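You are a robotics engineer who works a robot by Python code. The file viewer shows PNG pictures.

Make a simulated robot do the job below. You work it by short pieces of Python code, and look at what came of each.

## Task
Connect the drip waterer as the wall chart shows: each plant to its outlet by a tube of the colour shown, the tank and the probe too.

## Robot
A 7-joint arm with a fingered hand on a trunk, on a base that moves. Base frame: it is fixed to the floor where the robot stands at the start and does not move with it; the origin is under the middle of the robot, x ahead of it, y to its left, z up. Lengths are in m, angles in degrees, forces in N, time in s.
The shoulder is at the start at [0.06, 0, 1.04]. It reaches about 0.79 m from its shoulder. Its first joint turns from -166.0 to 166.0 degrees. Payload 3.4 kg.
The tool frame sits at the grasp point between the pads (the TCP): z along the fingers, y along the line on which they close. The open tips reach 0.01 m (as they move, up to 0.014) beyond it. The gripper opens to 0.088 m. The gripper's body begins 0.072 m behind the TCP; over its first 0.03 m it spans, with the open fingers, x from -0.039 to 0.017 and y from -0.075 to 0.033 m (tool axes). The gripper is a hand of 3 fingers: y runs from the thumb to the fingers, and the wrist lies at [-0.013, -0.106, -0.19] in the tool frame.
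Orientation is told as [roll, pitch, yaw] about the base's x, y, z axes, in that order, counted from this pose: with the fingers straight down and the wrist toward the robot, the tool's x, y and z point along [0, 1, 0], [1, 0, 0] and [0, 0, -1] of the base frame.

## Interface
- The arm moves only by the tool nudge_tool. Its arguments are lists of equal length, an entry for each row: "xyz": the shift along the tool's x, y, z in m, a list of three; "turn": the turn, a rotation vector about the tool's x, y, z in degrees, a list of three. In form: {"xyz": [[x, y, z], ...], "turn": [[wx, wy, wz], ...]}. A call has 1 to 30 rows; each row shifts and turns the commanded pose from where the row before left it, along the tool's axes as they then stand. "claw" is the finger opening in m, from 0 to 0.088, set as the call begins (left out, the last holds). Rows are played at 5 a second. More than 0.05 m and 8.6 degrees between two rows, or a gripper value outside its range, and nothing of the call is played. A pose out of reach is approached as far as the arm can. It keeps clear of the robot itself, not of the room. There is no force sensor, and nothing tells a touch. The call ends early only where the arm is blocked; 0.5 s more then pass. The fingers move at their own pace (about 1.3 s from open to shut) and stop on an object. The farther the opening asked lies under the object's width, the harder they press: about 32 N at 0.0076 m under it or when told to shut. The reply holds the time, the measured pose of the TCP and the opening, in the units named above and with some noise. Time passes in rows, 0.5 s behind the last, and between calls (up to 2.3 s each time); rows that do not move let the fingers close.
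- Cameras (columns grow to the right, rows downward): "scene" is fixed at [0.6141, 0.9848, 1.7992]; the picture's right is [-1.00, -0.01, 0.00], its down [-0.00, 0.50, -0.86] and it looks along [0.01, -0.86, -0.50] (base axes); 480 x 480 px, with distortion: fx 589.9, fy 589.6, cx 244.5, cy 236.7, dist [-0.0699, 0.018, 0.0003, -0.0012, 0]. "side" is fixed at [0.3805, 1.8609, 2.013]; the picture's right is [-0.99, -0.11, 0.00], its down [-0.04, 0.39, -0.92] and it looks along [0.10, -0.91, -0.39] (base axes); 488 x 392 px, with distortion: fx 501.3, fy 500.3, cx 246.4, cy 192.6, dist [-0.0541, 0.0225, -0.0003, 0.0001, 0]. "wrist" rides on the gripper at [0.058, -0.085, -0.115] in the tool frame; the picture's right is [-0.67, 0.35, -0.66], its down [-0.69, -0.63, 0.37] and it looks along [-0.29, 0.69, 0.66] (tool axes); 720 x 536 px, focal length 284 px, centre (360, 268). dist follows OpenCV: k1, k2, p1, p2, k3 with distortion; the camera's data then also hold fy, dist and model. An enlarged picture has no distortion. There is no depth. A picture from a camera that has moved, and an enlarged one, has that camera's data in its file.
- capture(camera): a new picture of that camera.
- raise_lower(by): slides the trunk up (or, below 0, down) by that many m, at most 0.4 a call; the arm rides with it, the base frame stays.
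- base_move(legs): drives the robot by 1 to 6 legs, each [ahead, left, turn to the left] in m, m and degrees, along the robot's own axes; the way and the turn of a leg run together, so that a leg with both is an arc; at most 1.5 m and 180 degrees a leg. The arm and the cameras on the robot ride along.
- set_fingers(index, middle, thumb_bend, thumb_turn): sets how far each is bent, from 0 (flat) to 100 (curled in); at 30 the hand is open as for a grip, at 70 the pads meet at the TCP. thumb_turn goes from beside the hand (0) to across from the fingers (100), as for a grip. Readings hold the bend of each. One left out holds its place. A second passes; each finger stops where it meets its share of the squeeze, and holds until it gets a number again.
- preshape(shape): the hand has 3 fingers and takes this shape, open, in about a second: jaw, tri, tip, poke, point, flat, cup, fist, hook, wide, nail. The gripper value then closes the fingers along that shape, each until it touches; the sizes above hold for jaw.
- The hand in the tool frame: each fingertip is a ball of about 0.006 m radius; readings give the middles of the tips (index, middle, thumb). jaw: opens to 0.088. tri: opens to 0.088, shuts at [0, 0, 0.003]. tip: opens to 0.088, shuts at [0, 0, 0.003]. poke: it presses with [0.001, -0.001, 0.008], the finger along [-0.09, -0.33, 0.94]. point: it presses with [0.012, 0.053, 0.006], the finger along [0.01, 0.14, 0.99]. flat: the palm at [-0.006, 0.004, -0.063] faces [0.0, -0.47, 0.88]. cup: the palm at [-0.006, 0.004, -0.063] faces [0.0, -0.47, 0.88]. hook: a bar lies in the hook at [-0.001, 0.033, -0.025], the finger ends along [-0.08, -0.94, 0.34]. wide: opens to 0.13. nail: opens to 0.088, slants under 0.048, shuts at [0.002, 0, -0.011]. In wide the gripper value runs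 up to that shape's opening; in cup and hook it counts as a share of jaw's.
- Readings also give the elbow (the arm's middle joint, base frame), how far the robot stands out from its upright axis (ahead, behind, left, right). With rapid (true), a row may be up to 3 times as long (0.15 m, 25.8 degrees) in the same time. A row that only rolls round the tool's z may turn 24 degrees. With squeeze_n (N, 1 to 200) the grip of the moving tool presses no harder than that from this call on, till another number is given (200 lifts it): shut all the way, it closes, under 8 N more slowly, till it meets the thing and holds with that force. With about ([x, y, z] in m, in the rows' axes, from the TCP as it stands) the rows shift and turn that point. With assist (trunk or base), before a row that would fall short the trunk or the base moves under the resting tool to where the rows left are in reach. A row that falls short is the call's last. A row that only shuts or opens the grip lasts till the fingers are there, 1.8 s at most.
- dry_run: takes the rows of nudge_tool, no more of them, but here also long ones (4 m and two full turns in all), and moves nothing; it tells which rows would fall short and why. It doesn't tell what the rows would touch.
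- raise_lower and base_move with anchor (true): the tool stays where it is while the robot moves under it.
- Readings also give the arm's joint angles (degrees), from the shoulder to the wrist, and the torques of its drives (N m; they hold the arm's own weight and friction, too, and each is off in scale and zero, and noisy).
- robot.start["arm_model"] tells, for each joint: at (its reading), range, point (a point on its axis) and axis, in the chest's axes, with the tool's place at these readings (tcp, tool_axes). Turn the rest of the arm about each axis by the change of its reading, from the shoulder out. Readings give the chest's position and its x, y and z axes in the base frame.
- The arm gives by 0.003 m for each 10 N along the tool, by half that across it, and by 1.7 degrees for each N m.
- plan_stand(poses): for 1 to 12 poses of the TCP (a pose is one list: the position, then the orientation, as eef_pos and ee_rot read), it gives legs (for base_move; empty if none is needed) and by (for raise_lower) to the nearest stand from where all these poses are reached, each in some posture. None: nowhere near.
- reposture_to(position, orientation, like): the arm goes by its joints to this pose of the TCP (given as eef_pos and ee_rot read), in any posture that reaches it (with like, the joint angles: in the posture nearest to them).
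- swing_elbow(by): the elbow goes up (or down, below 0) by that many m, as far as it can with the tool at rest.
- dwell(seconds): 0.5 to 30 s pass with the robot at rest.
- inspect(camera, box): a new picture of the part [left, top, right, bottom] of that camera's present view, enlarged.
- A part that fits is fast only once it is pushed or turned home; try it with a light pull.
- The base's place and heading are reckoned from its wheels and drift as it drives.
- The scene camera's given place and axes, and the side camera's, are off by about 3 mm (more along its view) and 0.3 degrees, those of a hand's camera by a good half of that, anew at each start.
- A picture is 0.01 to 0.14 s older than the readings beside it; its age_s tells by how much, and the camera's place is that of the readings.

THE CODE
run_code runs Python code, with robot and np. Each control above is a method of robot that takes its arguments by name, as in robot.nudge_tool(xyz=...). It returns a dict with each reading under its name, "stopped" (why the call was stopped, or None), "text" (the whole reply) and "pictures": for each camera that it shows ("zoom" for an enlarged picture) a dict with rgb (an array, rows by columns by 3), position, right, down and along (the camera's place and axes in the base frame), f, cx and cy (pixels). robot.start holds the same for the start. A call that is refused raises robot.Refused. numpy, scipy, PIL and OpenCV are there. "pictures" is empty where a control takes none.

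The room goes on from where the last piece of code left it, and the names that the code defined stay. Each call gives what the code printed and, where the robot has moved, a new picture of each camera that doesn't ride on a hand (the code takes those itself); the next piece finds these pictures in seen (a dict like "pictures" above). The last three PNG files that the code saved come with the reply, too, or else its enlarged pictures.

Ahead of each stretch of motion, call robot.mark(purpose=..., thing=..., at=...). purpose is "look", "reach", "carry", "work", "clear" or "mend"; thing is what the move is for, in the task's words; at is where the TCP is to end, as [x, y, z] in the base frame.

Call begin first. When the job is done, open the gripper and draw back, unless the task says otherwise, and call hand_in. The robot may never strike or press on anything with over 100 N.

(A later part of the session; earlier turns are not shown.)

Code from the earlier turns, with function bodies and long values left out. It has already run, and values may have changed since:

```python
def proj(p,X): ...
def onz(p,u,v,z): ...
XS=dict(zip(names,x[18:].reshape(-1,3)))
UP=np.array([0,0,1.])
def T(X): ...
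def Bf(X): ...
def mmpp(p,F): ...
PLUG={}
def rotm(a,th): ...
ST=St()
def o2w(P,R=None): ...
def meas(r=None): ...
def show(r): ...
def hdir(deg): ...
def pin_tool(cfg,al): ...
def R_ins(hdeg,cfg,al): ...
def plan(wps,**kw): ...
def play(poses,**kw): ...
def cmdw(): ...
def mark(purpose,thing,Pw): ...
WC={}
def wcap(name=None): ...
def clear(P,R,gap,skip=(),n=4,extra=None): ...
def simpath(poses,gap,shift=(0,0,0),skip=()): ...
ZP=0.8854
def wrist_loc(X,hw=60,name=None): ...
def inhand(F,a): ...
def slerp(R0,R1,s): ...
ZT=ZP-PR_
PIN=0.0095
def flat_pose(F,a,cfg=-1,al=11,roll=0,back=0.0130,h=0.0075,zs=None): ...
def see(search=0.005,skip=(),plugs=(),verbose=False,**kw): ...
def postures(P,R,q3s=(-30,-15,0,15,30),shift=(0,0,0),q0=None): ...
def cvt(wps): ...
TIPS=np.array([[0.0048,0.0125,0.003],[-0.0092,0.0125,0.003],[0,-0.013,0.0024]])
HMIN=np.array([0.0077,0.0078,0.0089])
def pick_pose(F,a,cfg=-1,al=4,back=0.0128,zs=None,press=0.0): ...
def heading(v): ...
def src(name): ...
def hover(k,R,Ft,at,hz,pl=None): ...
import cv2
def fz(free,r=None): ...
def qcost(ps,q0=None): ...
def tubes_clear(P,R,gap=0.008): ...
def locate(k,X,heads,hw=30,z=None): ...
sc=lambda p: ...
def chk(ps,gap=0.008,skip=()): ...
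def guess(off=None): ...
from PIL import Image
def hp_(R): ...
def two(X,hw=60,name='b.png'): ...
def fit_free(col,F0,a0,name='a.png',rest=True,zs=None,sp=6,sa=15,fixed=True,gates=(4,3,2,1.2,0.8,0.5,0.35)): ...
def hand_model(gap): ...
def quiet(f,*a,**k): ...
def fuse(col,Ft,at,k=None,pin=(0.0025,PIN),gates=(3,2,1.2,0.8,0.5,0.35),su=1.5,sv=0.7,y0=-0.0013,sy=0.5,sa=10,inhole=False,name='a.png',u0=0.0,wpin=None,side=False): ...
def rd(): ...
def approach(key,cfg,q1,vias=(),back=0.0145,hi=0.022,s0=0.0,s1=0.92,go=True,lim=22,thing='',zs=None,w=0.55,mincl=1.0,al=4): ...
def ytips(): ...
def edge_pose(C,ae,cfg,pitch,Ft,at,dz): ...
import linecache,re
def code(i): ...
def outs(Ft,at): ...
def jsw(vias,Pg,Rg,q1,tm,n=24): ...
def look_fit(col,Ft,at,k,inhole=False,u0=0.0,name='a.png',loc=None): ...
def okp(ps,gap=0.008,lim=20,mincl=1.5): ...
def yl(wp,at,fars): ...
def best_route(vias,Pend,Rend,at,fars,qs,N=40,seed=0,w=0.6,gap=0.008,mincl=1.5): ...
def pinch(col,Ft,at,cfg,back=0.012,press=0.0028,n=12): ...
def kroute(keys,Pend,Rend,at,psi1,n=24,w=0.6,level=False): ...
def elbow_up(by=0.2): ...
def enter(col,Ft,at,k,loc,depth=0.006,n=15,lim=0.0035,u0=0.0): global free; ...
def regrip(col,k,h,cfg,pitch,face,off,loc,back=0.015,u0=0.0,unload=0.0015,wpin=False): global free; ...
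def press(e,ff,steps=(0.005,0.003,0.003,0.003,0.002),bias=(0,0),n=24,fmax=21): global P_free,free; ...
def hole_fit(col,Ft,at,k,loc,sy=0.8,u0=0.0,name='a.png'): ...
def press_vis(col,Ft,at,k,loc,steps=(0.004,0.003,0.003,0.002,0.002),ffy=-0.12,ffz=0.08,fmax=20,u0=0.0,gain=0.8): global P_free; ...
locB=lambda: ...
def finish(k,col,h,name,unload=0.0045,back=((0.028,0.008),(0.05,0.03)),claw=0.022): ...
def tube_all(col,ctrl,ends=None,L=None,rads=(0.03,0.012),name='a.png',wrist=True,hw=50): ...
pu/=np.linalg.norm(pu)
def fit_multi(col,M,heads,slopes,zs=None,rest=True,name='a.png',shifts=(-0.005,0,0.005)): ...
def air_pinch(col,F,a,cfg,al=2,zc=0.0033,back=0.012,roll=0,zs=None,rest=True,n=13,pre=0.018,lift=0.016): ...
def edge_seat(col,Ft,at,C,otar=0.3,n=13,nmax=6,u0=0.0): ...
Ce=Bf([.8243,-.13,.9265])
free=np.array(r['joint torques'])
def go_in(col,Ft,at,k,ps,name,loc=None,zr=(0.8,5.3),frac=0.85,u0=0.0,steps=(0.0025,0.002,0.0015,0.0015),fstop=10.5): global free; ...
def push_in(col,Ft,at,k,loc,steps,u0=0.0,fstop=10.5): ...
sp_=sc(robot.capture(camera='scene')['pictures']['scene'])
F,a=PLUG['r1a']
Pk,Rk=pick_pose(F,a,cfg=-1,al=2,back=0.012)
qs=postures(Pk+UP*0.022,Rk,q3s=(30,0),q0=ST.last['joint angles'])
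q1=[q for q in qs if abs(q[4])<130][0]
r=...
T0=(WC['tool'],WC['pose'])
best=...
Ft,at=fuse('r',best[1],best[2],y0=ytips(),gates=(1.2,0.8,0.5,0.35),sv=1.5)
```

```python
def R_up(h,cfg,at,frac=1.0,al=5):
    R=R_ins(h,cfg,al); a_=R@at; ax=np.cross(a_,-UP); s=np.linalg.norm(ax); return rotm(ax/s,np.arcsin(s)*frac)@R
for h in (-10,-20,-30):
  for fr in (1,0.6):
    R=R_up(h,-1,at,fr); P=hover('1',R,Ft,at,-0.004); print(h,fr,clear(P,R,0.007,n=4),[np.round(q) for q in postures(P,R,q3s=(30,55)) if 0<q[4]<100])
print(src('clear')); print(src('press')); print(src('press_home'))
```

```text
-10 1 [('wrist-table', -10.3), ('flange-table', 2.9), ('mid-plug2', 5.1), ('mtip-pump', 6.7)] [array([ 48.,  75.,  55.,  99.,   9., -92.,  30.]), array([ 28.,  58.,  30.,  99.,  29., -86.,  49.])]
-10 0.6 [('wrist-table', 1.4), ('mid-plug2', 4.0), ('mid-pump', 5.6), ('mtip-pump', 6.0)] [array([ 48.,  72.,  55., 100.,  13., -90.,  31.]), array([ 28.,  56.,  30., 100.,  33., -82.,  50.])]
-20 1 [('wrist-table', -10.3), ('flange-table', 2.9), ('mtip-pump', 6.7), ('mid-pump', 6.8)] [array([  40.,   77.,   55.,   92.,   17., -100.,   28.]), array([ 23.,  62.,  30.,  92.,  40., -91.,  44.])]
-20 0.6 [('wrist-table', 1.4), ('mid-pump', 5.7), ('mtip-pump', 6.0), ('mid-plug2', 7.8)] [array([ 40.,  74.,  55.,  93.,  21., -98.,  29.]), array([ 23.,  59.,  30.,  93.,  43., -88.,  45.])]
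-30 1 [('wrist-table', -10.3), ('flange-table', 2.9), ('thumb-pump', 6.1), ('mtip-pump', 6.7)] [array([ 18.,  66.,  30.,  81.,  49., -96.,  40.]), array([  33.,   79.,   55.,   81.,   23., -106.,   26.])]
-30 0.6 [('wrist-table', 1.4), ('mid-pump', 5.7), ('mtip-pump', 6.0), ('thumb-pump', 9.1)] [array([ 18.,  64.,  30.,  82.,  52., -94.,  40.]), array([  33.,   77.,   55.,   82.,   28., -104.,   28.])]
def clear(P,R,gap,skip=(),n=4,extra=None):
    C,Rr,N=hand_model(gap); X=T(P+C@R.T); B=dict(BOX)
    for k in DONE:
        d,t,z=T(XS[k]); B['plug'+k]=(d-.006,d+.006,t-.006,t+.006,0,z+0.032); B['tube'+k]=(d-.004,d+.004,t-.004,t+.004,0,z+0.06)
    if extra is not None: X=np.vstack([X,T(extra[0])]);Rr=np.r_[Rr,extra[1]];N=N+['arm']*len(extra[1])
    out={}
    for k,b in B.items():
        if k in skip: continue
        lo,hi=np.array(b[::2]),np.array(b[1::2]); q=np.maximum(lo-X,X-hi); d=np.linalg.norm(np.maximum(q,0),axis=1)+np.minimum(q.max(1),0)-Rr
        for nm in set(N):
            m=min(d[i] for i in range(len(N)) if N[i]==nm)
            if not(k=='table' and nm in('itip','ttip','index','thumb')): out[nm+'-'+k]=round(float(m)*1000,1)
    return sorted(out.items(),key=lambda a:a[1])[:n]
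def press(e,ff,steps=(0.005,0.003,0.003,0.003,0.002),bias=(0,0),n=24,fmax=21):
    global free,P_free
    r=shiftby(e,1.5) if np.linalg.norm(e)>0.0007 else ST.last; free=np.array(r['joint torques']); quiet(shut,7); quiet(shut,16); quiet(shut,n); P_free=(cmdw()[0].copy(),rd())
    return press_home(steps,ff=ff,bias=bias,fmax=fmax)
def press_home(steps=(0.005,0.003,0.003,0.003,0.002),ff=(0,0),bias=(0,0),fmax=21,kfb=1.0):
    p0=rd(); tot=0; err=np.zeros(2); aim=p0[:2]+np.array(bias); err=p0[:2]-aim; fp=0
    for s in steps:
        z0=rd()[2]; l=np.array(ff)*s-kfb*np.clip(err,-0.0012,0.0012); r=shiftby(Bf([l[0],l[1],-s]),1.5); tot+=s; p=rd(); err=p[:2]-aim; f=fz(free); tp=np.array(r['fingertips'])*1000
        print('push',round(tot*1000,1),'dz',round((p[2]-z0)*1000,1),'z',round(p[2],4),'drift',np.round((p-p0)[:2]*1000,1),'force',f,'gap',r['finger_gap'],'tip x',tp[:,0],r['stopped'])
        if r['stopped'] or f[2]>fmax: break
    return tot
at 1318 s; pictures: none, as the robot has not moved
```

```python
def R_safe(R,Ft,at,k,mincl=2.0,depth=0.004,frac=1.0):
    a_=R@at; ax=np.cross(a_,-UP); s=np.linalg.norm(ax); R2=rotm(ax/s,np.arcsin(s)*frac)@R
    for i in range(30):
        c=[v for n_,v in clear(hover(k,R2,Ft,at,-depth),R2,0.007,n=12) if n_.split('-')[0] in('wrist','flange','cam','palm')]
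        if not c or min(c)>=mincl: break
        w=R2@np.array([-0.013,-0.106,-0.19]); ax=np.cross(w,UP); R2=rotm(ax/np.linalg.norm(ax),np.radians(0.4))@R2
    return R2
def aim2(k,Ft,at,hz,frac=1.0,pl=None):
    Pc,Rc=cmdw(); Pw,Rw=WC['tool']; R2=R_safe(Rw,Ft,at,k,frac=frac); P2=XS[k]+UP*(hz+0.0025)-R2@(Ft+((pl or PIN)-0.0025)*at); return P2+(Pc-Pw),R2@Rw.T@Rc
def push2(col,Ft,at,k,loc,steps=(0.003,0.003,0.002,0.002,0.002),ffy=-0.12,ffz=0.08,fmax=16,u0=0.0,gain=0.7,ftar=0.0056,lmax=0.0013):
    x0=Ft[0]; Ft,at,a,face=hole_fit(col,Ft,at,k,loc,u0=u0); tot=0
    for s in steps:
        Pc,Rc=cmdw(); l=np.array([a[0],a[1],0])*0.023*gain; l*=min(1,lmax/max(np.linalg.norm(l),1e-9)); hz=Rc[:,2]*[1,1,0]; hz/=np.linalg.norm(hz); w=Rc@np.array([-0.013,-0.106,-0.19]); ax=np.cross(w,UP); ax/=np.linalg.norm(ax)
        z0=rd()[2]; r=quiet(play,plan([(Pc+l+s*(ffy*Rc[:,1]+ffz*hz-UP),rotm(ax,np.radians(s*1000*0.22))@Rc,1.5)])); tot+=s; f=fz(free)
        print('push',round(tot*1000,1),'dz',round((rd()[2]-z0)*1000,1),rd(),'force',f,'tip x',np.array(r['fingertips'])[:,0]*1000,'pitch',hp_(o2w(*meas())[1])[1:3],r['stopped'])
        Ft,at,a,face=hole_fit(col,Ft,at,k,loc,u0=u0); z=(Ft-0.012*at)[2]*1000
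        if r['stopped'] or f[2]>fmax or face<ftar or np.hypot(a[0],a[1])>0.17 or abs(Ft[0]-x0)>0.0035 or WC['ne'][0]<33 or not -0.5<z<6.3: break
    return Ft,at,face
def go_in2(col,Ft,at,k,ps,name,loc=None,zr=(0.6,5.3),u0=0.0,pl=None,**kw):
    global free
    loc=loc or see
    if ps:
        mark('carry',name,XS[k]+UP*0.03); r=quiet(play,ps)
        if r['stopped']: print('STOPPED',r['stopped']); return Ft,at,None
    Ft,at,e=look_fit(col,Ft,at,k,loc=loc,u0=u0); z=(Ft-0.012*at)[2]*1000
    if not(zr[0]<z<zr[1] and WC['ne'][0]>38 and np.linalg.norm(e[:2])<0.008): print('HALT'); return Ft,at,None
    mark('work',name,XS[k]+UP*0.018); P2,R2=aim2(k,Ft,at,0.002,pl=pl); r=quiet(play,plan([(P2,R2,2)])); free=np.array(r['joint torques'])
    Ft,at,e=look_fit(col,Ft,at,k,loc=loc,u0=u0); z=(Ft-0.012*at)[2]*1000
    if not(zr[0]-0.4<z<zr[1]+0.4 and WC['ne'][0]>38 and np.linalg.norm(e[:2])<0.0028): print('HALT'); return Ft,at,None
    Pc,Rc=cmdw(); r=quiet(play,plan([(Pc-e+UP*0.0006,Rc,1.5),(Pc-e-UP*0.0025,Rc,1.5)])); print('  mouth',rd(),fz(free))
    return push2(col,Ft,at,k,loc,u0=u0,**kw)
print(set(hand_model(0.007)[2]))
Rend=R_safe(R_ins(-22,-1,5),Ft,at,'1'); print(np.round(np.degrees(T(Rend@at)[:2]),1),hp_(Rend)); Pend=hover('1',Rend,Ft,at,0.005); qs=[q for q in postures(Pend,Rend,q3s=(20,35)) if 0<q[4]<100]; print([np.round(q) for q in qs],ST.last['joint angles'])
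vias=[(0.25,Bf([.815,-.115,.972])),(0.55,Bf([.815,-.125,.982])),(0.86,Bf([.838,-.155,.962]))]
ps=best_route(vias,Pend,Rend,at,[Bf([.84,.05,ZP]),Bf([.88,.03,ZP]),Bf([.91,0.0,ZP])],qs,N=24,gap=0.007)
if ps:
    Ft,at,face=go_in2('r',Ft,at,'1',ps,'red plug into outlet 1'); two(XS['1']+UP*0.015,12,'b.png')
```

```text
{'ttip', 'palm', 'itip', 'index', 'flange', 'wrist', 'cam', 'mid', 'mtip', 'thumb'}
[-2.3  2.8] [-22, 4, 6, -202]
[array([ 26.,  60.,  35.,  92.,  43., -90.,  40.]), array([ 14.,  55.,  20.,  92.,  53., -83.,  46.])] [67.7, 52.1, 69.0, 96.8, 96.3, -22.4, -140.4]
cost 0.7 rot 183 [[0.37, 0.89], [0.03, 0.85], [0.39, 0.89]] [ 14.  55.  20.  92.  53. -83.  46.] 8.7 s
plug [(-97, -8), (-97, -17), (-99, -23), (-101, -28), (-110, -30), (-133, -17), (-149, 1), (-160, 23), (-169, 47), (176, 73), (107, 84), (129, 86)]
out [ 0.16  0.09  0.03 -0.01 -0.02  0.03  0.09  0.13  0.13  0.07  0.02  0.01]
qcost (np.float64(9.344531941111185), np.float64(430.4405958202637), np.float64(22.4), 5.9766856693796696e-05, [31, 64, 42, 91, 36, -93, 35])
sim (29, [('mid-plug2', 5.2), ('mid-tube2', 7.9), ('index-plug2', 12.0), ('wrist-table', 13.0), ('index-tube2', 14.9)], [31, 64, 42, 91, 36, -93, 35], 0.0001)
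tubes {'g3': ('mid', 48.4), 'y2': ('mid', 86.1), 'y1': ('mid', 90.9), 'g1': ('mid', 11.9)}
  tip [ 0.48 -2.14  2.82] tilt [-6.3 -0.7] Mt [-5.3 -0.   3.2] al -1.9 [6, 0] 1.1 t-c [-1.3  1.9 -1.1] gap 0.0001
HALT
at 1324 s; pictures: scene, side, a.png, b.png
```

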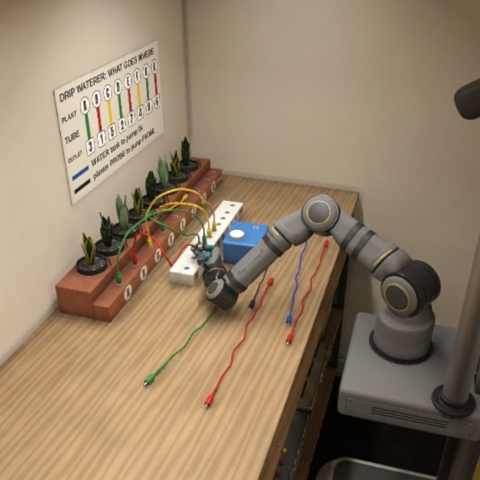

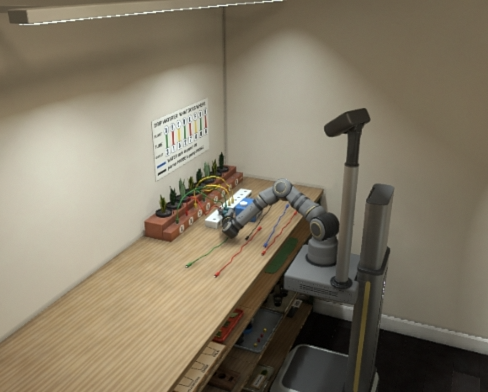

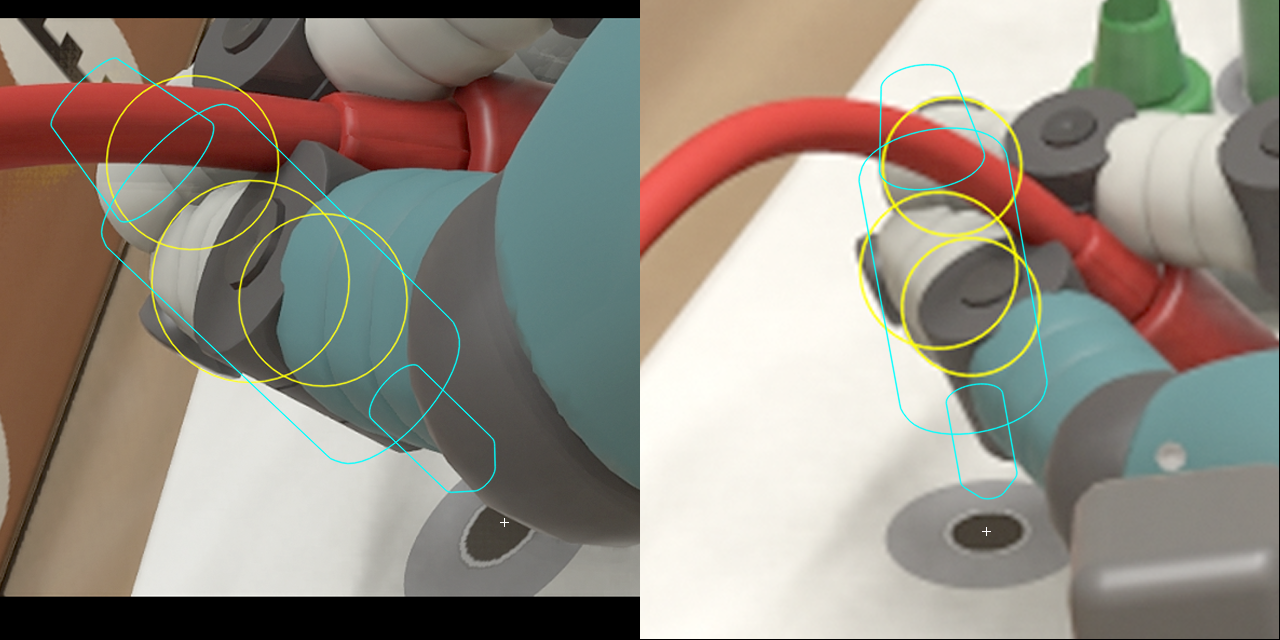

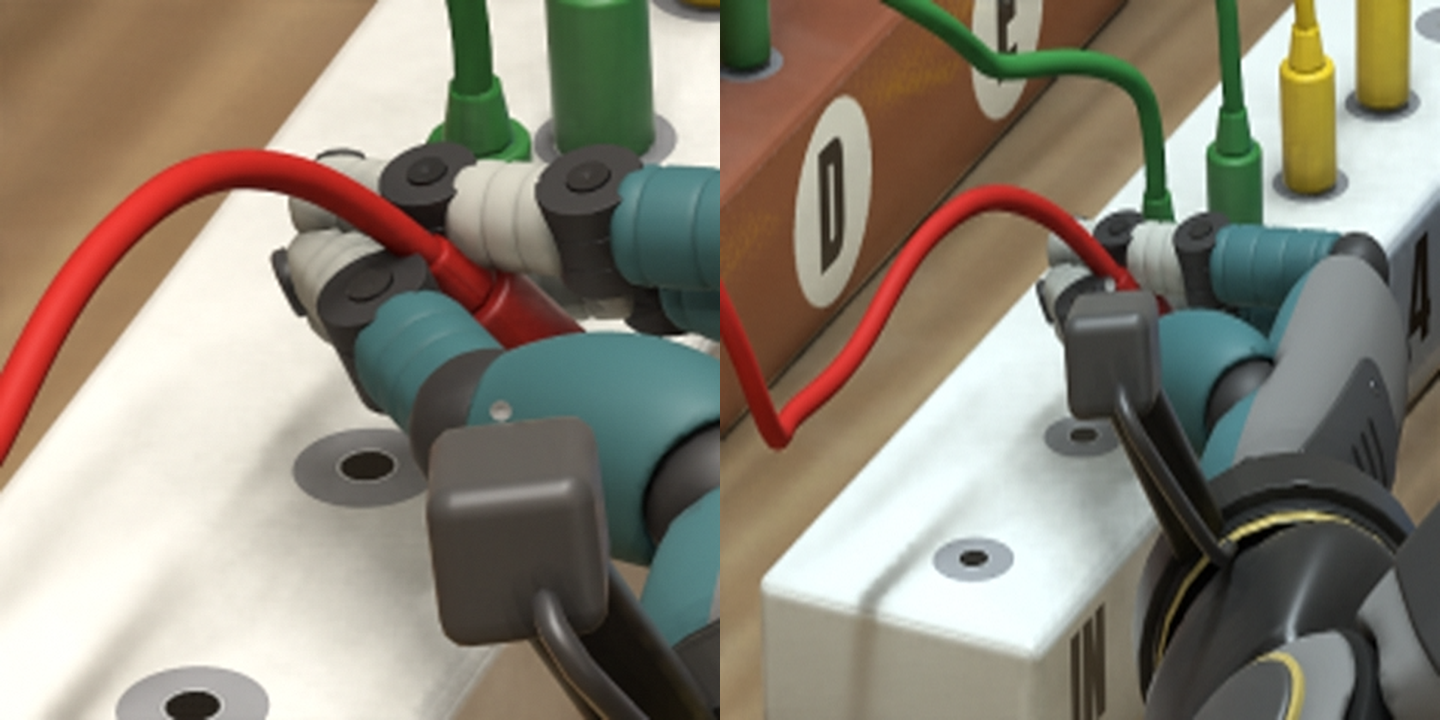

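```python
import re
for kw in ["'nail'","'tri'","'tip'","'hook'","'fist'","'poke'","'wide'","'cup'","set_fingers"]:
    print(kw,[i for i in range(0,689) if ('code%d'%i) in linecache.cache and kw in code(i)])
print(src('hand_model')); print(src('finger_balls')); print(robot.start['text'][:1500])
```

```text
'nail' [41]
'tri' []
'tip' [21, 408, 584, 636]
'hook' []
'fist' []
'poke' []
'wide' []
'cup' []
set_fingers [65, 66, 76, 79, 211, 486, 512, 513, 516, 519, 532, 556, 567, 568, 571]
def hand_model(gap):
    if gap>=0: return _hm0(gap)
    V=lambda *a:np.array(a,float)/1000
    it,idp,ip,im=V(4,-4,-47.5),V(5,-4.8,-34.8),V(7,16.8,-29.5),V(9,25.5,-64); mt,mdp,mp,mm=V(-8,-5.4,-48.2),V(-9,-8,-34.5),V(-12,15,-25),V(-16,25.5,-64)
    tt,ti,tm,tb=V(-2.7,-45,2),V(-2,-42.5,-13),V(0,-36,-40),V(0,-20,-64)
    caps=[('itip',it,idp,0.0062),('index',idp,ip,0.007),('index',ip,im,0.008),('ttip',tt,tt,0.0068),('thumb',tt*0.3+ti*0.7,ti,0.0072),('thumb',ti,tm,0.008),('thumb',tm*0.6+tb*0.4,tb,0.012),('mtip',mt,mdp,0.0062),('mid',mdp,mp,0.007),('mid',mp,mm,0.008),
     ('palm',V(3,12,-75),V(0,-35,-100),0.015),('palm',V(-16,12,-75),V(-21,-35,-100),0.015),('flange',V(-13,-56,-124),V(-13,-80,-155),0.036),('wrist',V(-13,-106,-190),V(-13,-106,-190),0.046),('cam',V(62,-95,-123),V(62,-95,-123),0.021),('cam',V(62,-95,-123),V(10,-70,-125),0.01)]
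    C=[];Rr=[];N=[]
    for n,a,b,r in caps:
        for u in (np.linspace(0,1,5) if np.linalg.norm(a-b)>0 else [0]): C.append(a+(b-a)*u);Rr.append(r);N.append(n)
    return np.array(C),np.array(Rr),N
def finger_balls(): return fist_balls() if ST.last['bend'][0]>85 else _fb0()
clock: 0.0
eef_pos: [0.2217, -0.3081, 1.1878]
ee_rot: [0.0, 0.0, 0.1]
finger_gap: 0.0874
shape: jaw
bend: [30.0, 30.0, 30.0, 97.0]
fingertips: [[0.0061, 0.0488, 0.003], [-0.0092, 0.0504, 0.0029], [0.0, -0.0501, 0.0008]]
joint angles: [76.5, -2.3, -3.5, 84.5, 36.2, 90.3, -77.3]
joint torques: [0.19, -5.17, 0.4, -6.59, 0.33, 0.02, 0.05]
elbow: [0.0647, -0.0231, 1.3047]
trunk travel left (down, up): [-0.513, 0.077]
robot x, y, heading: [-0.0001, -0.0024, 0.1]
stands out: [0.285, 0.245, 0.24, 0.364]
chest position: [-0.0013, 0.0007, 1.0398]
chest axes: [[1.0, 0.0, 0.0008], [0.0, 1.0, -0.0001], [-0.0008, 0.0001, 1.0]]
at 1324 s; pictures: none, as the robot has not moved
```

```python
quiet(guess); Pw,Rw=WC['tool']; mark('mend','red tube for outlet 1',Bf([.85,.075,.935]))
R1=R_ins(-18,-1,14); R2=R_ins(-15,-1,25); R3=R_ins(-15,-1,40); R4=R_ins(-20,-1,70)
ps=plan(cvt([(Pw+UP*0.016,Rw,3),(Bf([.825,-.125,.967]),R1,3),(Bf([.805,-.03,.965]),R2,4),(Bf([.835,.045,.95]),slerp(R2,R3,0.6),3),(Bf([.855,.07,.935]),R3,3)]))
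if okp(ps,0.004,mincl=0.5):
    r=quiet(play,ps,claw=0.0,squeeze_n=8); quiet(guess)
    r=quiet(play,plan(cvt([(Bf([.855,.07,.935]),R3,2),(Bf([.805,.085,.945]),slerp(R3,R4,0.5),3),(Bf([.76,.10,.975]),R4,3)])),claw=0.055,squeeze_n=20); quiet(guess); two(Bf([.85,0.03,.93]),48,'b.png'); wcap('a.png')
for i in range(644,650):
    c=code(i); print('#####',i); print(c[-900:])
print(src('R_edge')); print(src('flat_pose')); print(HMIN,TIPS); print(src('okp')); print(src('jsw')); print(src('yload')); print(src('yl'))
```

```text
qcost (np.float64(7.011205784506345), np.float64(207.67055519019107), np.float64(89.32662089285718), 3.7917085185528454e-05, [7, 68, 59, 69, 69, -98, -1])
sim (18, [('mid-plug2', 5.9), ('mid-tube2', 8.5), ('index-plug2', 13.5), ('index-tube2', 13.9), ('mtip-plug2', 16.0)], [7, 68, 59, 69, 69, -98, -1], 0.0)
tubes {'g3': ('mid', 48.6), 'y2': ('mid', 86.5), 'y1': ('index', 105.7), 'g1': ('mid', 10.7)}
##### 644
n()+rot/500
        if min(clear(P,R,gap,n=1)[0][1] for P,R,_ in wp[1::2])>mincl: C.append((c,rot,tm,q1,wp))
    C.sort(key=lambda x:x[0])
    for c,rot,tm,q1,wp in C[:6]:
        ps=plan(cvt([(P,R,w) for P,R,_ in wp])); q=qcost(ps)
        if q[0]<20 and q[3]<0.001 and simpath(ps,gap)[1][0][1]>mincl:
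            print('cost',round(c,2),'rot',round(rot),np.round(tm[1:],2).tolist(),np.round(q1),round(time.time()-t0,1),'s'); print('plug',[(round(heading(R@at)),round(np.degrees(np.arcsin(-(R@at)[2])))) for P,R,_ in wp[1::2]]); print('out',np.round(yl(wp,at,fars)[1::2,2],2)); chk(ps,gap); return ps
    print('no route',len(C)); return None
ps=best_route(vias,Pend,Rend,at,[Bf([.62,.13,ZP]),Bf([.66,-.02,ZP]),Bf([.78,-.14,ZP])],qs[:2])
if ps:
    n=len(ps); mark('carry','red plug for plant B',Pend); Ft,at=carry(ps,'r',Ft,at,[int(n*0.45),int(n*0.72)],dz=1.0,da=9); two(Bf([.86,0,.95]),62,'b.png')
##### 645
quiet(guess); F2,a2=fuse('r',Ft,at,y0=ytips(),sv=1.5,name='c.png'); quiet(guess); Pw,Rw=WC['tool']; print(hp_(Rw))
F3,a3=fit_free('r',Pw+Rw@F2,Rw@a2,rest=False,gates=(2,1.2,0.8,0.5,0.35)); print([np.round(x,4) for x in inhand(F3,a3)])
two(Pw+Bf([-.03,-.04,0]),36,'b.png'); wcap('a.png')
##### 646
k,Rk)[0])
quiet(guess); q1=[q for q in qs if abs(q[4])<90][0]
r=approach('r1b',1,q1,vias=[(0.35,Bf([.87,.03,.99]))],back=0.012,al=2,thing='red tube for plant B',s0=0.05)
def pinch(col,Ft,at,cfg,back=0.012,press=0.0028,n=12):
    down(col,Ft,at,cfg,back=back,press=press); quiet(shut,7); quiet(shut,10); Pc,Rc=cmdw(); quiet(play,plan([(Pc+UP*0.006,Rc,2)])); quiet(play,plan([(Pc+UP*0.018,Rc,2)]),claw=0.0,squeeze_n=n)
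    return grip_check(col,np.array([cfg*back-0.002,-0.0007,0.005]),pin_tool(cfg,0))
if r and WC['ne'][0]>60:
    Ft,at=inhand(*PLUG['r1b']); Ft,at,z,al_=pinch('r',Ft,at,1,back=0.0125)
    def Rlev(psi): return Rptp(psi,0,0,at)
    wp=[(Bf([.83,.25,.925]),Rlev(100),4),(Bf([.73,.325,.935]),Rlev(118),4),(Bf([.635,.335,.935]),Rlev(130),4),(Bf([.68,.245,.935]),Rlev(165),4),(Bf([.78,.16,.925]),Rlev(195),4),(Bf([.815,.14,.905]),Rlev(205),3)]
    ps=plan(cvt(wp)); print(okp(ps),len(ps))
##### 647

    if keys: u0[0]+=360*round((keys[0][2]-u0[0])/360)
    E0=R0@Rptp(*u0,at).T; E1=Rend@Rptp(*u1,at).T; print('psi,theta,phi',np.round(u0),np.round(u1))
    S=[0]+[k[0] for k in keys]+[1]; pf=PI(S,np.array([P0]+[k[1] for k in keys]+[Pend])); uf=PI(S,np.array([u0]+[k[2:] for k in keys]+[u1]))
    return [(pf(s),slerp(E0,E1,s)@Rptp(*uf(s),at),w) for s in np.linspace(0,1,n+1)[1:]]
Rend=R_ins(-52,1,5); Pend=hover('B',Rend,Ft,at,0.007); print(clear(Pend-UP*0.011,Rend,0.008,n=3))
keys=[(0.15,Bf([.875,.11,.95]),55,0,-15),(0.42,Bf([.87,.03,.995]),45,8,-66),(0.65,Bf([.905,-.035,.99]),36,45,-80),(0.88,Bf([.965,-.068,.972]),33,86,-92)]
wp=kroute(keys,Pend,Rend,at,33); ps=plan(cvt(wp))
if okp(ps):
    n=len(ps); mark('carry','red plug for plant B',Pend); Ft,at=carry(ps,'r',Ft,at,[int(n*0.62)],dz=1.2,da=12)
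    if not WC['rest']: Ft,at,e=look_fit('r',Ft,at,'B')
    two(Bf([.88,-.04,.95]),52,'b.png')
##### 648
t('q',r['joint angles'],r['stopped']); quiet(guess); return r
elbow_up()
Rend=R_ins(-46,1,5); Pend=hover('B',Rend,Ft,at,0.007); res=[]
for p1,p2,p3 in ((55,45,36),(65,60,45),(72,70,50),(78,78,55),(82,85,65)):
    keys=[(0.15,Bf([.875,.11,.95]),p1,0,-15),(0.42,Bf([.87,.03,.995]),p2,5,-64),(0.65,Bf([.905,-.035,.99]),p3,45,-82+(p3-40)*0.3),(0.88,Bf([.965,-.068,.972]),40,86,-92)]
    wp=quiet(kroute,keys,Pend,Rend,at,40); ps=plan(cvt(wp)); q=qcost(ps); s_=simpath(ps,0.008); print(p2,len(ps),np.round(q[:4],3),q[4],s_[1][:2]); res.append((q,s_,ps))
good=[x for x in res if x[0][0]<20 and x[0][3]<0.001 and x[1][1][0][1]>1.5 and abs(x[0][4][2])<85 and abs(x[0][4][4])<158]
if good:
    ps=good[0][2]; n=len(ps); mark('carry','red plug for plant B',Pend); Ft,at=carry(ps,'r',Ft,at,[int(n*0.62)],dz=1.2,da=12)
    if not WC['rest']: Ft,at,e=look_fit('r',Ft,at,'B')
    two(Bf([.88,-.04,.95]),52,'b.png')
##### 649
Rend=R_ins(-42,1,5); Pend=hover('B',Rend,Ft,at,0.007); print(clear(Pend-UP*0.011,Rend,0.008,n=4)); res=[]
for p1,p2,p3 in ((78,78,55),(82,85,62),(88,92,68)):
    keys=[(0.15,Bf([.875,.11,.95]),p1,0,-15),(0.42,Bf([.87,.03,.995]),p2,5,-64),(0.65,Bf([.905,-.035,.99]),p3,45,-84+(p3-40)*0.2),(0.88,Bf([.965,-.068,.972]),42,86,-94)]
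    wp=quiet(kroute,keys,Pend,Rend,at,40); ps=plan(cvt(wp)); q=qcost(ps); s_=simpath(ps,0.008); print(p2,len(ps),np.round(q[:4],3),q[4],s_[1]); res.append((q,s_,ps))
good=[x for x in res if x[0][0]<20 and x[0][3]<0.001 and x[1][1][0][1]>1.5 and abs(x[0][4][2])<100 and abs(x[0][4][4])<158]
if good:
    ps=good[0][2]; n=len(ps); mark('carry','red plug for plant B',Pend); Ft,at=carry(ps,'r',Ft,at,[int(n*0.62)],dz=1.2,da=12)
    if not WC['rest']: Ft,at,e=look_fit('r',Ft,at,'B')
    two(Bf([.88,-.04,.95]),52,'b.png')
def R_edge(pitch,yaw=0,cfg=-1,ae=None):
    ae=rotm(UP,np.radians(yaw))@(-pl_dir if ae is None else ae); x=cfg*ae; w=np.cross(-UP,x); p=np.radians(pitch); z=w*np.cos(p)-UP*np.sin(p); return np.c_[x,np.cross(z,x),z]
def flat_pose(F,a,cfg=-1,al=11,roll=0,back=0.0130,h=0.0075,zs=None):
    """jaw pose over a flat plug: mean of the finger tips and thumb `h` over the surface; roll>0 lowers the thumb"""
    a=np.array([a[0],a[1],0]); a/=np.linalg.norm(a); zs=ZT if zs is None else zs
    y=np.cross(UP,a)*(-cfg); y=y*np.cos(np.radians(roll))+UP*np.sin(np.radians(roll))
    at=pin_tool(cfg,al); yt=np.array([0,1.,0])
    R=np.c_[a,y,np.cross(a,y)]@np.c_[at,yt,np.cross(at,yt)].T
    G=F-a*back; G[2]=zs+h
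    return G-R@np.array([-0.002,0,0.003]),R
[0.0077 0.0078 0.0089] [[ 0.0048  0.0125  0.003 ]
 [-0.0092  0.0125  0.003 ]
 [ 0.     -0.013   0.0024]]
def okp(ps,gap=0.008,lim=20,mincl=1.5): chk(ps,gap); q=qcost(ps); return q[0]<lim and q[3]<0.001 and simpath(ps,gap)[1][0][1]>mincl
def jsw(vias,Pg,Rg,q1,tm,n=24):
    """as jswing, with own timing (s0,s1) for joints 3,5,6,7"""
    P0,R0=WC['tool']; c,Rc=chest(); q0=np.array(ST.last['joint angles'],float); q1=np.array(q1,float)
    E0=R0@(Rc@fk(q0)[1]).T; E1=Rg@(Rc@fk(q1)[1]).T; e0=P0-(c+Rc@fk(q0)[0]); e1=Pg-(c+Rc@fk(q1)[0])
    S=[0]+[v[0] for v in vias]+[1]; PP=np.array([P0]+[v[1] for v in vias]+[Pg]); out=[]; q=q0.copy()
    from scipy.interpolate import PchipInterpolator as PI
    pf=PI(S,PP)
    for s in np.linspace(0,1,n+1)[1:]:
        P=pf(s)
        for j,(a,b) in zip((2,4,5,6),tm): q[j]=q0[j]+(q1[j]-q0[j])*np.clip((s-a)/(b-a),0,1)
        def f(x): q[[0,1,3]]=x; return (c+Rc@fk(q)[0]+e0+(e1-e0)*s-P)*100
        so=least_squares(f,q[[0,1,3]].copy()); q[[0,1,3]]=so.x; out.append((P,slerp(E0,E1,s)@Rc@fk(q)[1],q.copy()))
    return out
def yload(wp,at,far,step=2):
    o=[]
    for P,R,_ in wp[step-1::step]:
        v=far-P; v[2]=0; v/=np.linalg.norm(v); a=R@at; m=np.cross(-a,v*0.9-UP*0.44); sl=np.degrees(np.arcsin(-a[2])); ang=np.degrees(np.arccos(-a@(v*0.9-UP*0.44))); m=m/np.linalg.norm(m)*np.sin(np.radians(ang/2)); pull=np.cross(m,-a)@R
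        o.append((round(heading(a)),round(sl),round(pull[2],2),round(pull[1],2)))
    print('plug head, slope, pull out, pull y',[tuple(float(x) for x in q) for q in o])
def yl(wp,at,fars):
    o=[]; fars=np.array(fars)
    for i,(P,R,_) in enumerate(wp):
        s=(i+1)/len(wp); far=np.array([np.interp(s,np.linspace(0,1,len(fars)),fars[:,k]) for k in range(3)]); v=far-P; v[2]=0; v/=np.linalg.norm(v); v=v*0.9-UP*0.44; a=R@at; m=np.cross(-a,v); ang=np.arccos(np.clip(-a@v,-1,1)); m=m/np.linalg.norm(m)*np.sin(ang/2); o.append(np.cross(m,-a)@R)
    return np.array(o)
at 1331 s; pictures: scene, side, b.png, a.png
```

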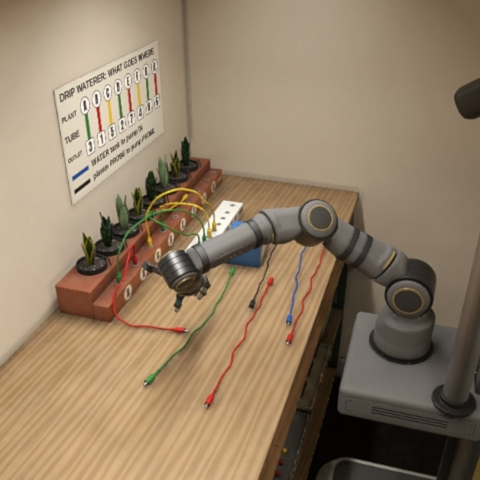

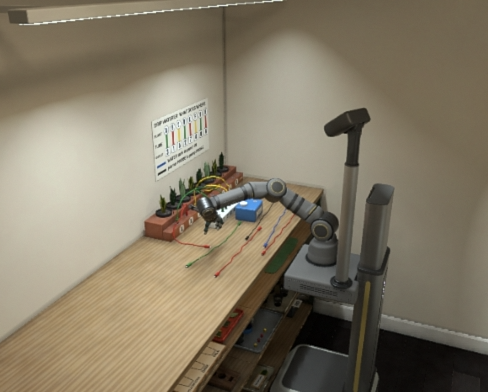

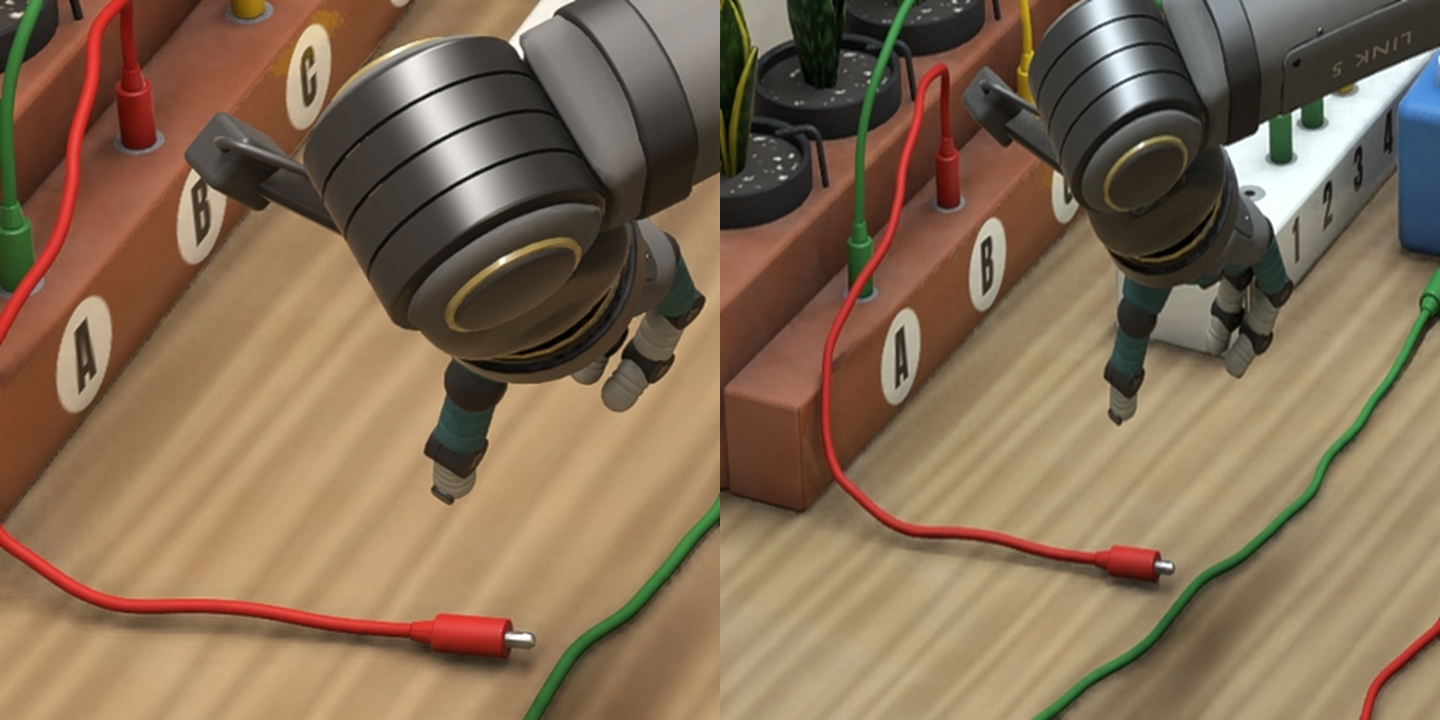

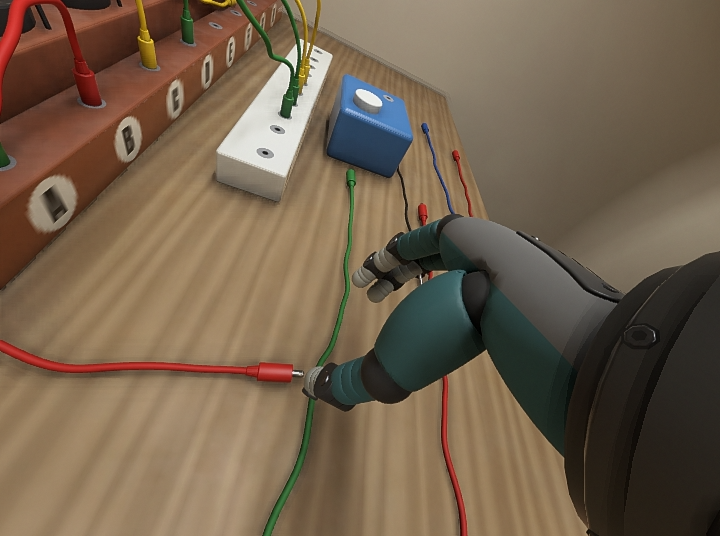

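```python
sp_=sc(robot.capture(camera='scene')['pictures']['scene']); im=locate('r1a',onz(sp_,182,330,ZP),[175,-170,-155],hw=10)
quiet(see); print('socks',len(WC['obs']),np.round(T(WC['tool'][0]-cmdw()[0])*1000,1))
wz=wrist_loc(Bf([.853,-.08,.905]),55); g=np.asarray(wz['rgb']).astype(float); o=np.ascontiguousarray(np.asarray(wz['rgb'])).copy()
for z_ in (ZT,0.92):
    for a_,b_ in (([.8195,-.08,z_],[.887,-.08,z_]),([.8195,-.08,z_],[.8195,-.14,z_]),([.887,-.08,z_],[.887,-.14,z_])):
        u,v=proj(wz,Bf(a_)),proj(wz,Bf(b_)); cv2.line(o,tuple(int(x) for x in u),tuple(int(x) for x in v),(255,0,255),1)
Image.fromarray(o).save('a.png'); print('mm/px',mmpp(wz,Bf([.853,-.08,.92])),heading(pu))
F,a=PLUG['r1a']; Pk,Rk=pick_pose(F,a,cfg=1,al=3,back=0.0135); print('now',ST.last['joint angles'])
print('pick',[np.round(q).astype(int).tolist() for q in postures(Pk+UP*0.022,Rk,q3s=(30,0,-30))])
at1=pin_tool(1,7); Ft1=np.array([-0.002,-0.0007,0.003])+0.0135*at1
for h in (-35,-45,-55,-65):
    R=R_ins(h,1,9); P=hover('1',R,Ft1,at1,-0.004); print(h,clear(P,R,0.008,n=4),[(k,n,float(v)) for k,n,v in tubes_clear(P,R,0.008) if v<25],[np.round(q).astype(int).tolist() for q in postures(P,R,q3s=(0,30))])
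print(src('postures')); print(src('held3')[:900]); print(src('see'))
```

```text
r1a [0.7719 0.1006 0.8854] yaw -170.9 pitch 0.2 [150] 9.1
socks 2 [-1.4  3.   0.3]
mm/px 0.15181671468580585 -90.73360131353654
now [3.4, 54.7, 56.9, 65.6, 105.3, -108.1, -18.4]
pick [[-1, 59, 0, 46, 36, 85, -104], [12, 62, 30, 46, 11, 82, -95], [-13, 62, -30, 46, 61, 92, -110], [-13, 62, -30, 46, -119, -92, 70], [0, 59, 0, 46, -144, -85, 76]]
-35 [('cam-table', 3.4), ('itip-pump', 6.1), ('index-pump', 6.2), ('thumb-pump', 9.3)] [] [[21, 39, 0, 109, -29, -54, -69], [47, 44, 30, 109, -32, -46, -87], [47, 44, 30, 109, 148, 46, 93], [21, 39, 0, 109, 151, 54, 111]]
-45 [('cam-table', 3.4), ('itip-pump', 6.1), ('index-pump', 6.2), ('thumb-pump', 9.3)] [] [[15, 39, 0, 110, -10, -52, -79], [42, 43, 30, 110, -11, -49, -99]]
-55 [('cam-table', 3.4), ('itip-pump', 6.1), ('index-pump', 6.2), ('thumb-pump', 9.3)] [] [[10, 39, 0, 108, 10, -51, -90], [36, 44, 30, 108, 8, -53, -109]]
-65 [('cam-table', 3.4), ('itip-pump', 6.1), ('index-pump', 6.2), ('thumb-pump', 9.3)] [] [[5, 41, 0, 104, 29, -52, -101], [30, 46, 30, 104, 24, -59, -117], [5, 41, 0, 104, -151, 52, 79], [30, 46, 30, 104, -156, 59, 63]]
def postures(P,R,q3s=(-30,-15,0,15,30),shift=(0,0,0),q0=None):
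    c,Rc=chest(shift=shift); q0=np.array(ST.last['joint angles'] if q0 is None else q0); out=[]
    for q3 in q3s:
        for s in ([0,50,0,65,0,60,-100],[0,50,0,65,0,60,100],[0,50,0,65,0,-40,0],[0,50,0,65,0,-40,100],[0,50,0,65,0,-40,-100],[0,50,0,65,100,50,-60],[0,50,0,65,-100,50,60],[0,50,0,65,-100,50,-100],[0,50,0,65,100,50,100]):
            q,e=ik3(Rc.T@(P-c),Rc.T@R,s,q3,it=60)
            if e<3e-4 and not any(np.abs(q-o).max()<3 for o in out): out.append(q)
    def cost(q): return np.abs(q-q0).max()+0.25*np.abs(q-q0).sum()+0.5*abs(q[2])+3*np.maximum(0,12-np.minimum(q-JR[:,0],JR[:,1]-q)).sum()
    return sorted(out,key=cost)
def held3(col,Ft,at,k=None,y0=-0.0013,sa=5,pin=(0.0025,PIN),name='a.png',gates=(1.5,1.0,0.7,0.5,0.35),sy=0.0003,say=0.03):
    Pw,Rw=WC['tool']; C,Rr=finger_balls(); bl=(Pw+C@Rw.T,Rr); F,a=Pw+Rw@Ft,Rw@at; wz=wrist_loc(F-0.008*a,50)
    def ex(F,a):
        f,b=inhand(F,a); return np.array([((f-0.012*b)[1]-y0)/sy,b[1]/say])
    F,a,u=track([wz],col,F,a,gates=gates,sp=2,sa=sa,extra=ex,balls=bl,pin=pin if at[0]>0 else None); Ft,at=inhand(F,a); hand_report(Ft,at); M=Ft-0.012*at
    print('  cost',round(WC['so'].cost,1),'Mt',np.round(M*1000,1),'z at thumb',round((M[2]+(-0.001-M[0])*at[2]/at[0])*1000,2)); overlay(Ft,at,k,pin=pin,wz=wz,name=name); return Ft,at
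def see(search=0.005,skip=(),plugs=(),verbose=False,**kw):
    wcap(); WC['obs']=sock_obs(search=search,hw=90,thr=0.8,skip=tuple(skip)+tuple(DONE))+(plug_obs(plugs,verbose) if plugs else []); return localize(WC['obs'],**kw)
at 1331 s; pictures: a.png
```

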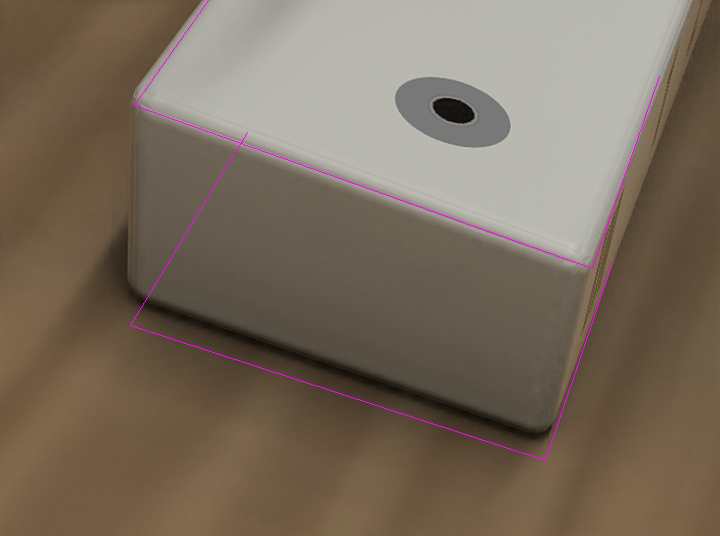

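```python
quiet(guess); F,a=PLUG['r1a']; Pk,Rk=pick_pose(F,a,cfg=1,al=3,back=0.0135); q1=[q for q in postures(Pk+UP*0.022,Rk,q3s=(30,)) if q[5]>0 and abs(q[4])<60][0]
r=approach('r1a',1,q1,vias=[(0.4,Bf([.78,.10,1.0]))],back=0.0135,al=3,thing='red plug for outlet 1')
Ce2=Bf([.852,-.0838,.9265]); ae2=hdir(179.3)
def edge_pose2(C,ae,cfg,al,roll,Ft,at,dz):
    R=flat_pose(C,ae,cfg,al,roll)[1]; return C+UP*dz-R@(Ft-0.012*at),R
if r and WC['ne'][0]>60:
    Ft,at=inhand(*PLUG['r1a']); Ft,at,z,al_=pinch('r',Ft,at,1,back=0.0135)
    if WC['ne'][0]>40:
        Pe,Re=edge_pose2(Ce2,ae2,1,8,-10,Ft,at,0.005); Pw,Rw=WC['tool']
        ps=plan(cvt([(Pw+Bf([.012,-.04,.02]),slerp(Rw,Re,0.3),4),(Bf([.835,-.03,.945]),slerp(Rw,Re,0.8),5),(Pe+UP*0.008,Re,3),(Pe,Re,1.5)]))
        if okp(ps): mark('carry','red plug for outlet 1',Pe); r=quiet(play,ps); Ft,at=edge_seat('r',Ft,at,Ce2,otar=1.0,n=14,zlim=3.7); two(Bf([.87,-.02,.94]),48,'c.png')
```

```text
qcost (np.float64(31.660047095487727), np.float64(745.0654094182963), np.float64(5.179825258972584), 8.525798957703644e-05, [6, 61, 16, 43, 22, 85, -99])
sim (32, [('mtip-table', 24.2), ('mid-table', 29.6), ('palm-table', 93.1), ('flange-table', 121.5), ('flange-pump', 146.1)], [6, 61, 16, 43, 22, 85, -99], 0.0001)
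tubes {'g3': ('wrist', 96.5), 'y2': ('wrist', 224.7), 'y1': ('wrist', 143.9), 'g1': ('wrist', 169.4)}
NOT PLAYED
at 1331 s; pictures: 6144_zoom.png, 6145_zoom.png, 6146_zoom.png
```

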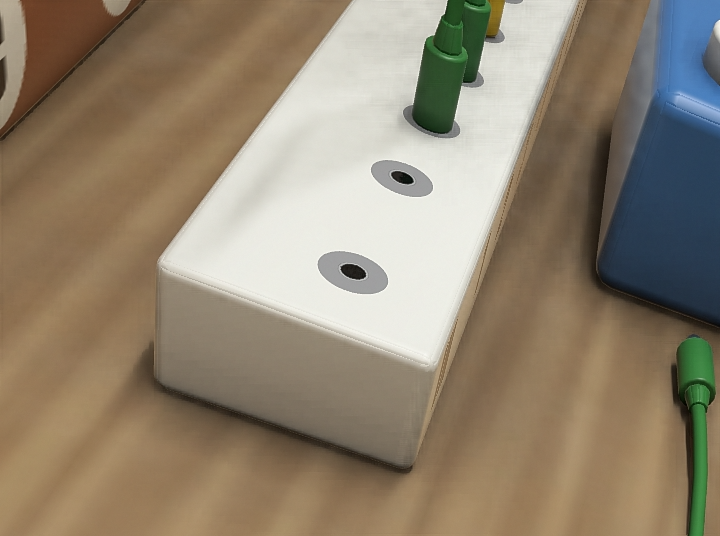

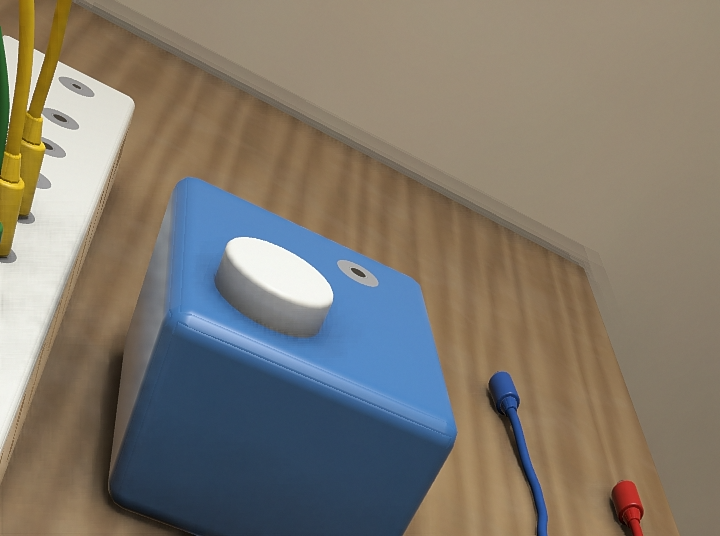

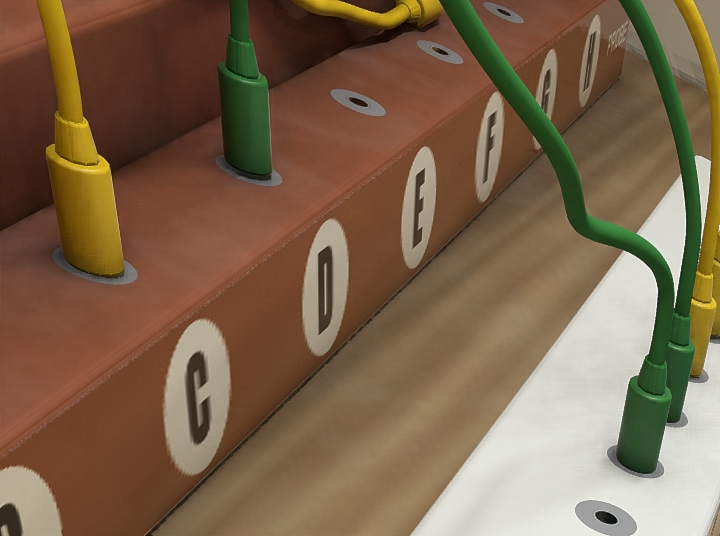

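```python
def approach2(key,cfg,q1s,vias=(),back=0.0135,hi=0.022,lim=22,thing='',zs=None,w=0.6,mincl=1.0,al=3,N=14,go=True):
    F,a=PLUG[key]; Pk,Rk=pick_pose(F,a,cfg=cfg,al=al,back=back,zs=zs); Pa=Pk+UP*hi; rng=np.random.default_rng(1); C=[]
    for i in range(N):
        q1=q1s[i%len(q1s)]; tm=[(0,0.92)]*4 if i<len(q1s) else [(0,0.92)]+[(rng.uniform(0,0.4),rng.uniform(0.5,0.92)) for _ in range(3)]
        wp=jsw(list(vias)+[(0.88,Pa+UP*0.02)],Pa,Rk,q1,tm,n=16); ps=plan(cvt([(P,R,w) for P,R,_ in wp])); q=qcost(ps)
        if q[3]<0.002: C.append((q[0]*3+q[1]/10,q,ps))
        if q[0]<12 and q[3]<0.002 and i>=len(q1s)-1: break
    for c,q,ps in sorted(C,key=lambda x:x[0])[:4]:
        if q[0]<lim and simpath(ps,0.023)[1][0][1]>mincl: break
    else: print('NOT PLAYED',[np.round(x[1][:2]) for x in C]); return None
    chk(ps,0.023)
    if not go: WC['ps']=ps; return None
    mark('reach',thing,Pk); r=quiet(play,ps,claw=0.023,squeeze_n=20); print(r['stopped'],r['joint angles']); quiet(guess); F,a=fit_free(key[0],F,a,zs=zs); PLUG[key]=(F,a); f,b=inhand(F,a); print(np.round(f*1000,1),np.round(b,3)); return r
q1s=[q for q in postures(Pk+UP*0.022,Rk,q3s=(30,0,50)) if q[5]>0 and abs(q[4])<60]
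r=approach2('r1a',1,q1s,vias=[(0.4,Bf([.78,.10,1.0]))],thing='red plug for outlet 1',N=24)
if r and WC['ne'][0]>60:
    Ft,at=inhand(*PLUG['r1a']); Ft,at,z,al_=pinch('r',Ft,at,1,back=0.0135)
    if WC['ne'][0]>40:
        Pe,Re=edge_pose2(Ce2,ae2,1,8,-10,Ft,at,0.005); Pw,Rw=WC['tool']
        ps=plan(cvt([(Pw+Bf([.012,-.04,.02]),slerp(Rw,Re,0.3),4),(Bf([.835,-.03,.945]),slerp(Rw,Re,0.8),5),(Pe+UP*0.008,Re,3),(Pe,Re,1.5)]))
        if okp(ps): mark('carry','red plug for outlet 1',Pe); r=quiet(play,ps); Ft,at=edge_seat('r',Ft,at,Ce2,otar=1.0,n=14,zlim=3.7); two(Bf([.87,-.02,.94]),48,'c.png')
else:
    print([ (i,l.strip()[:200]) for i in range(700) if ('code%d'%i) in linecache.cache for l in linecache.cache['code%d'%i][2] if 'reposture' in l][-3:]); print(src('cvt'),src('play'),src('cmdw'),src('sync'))
```

```text
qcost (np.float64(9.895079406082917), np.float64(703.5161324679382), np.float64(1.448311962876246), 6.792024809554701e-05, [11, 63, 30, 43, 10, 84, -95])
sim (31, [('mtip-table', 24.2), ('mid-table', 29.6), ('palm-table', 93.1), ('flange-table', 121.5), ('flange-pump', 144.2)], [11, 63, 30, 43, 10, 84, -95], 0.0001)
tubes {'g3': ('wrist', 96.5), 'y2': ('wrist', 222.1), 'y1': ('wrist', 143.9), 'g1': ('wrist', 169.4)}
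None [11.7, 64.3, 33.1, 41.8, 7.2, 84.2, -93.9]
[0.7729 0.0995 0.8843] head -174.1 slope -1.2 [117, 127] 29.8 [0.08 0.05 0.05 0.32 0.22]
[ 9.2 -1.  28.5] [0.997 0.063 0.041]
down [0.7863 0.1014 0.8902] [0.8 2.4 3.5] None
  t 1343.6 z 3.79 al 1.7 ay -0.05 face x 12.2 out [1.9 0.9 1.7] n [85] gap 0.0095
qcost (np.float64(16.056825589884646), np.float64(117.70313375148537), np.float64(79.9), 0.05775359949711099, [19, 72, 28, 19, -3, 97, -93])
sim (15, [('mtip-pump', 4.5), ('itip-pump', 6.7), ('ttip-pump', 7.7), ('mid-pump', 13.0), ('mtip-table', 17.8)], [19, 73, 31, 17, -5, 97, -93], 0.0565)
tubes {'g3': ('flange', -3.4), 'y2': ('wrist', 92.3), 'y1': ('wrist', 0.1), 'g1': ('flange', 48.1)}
at 1344 s; pictures: scene, side, a.png
```

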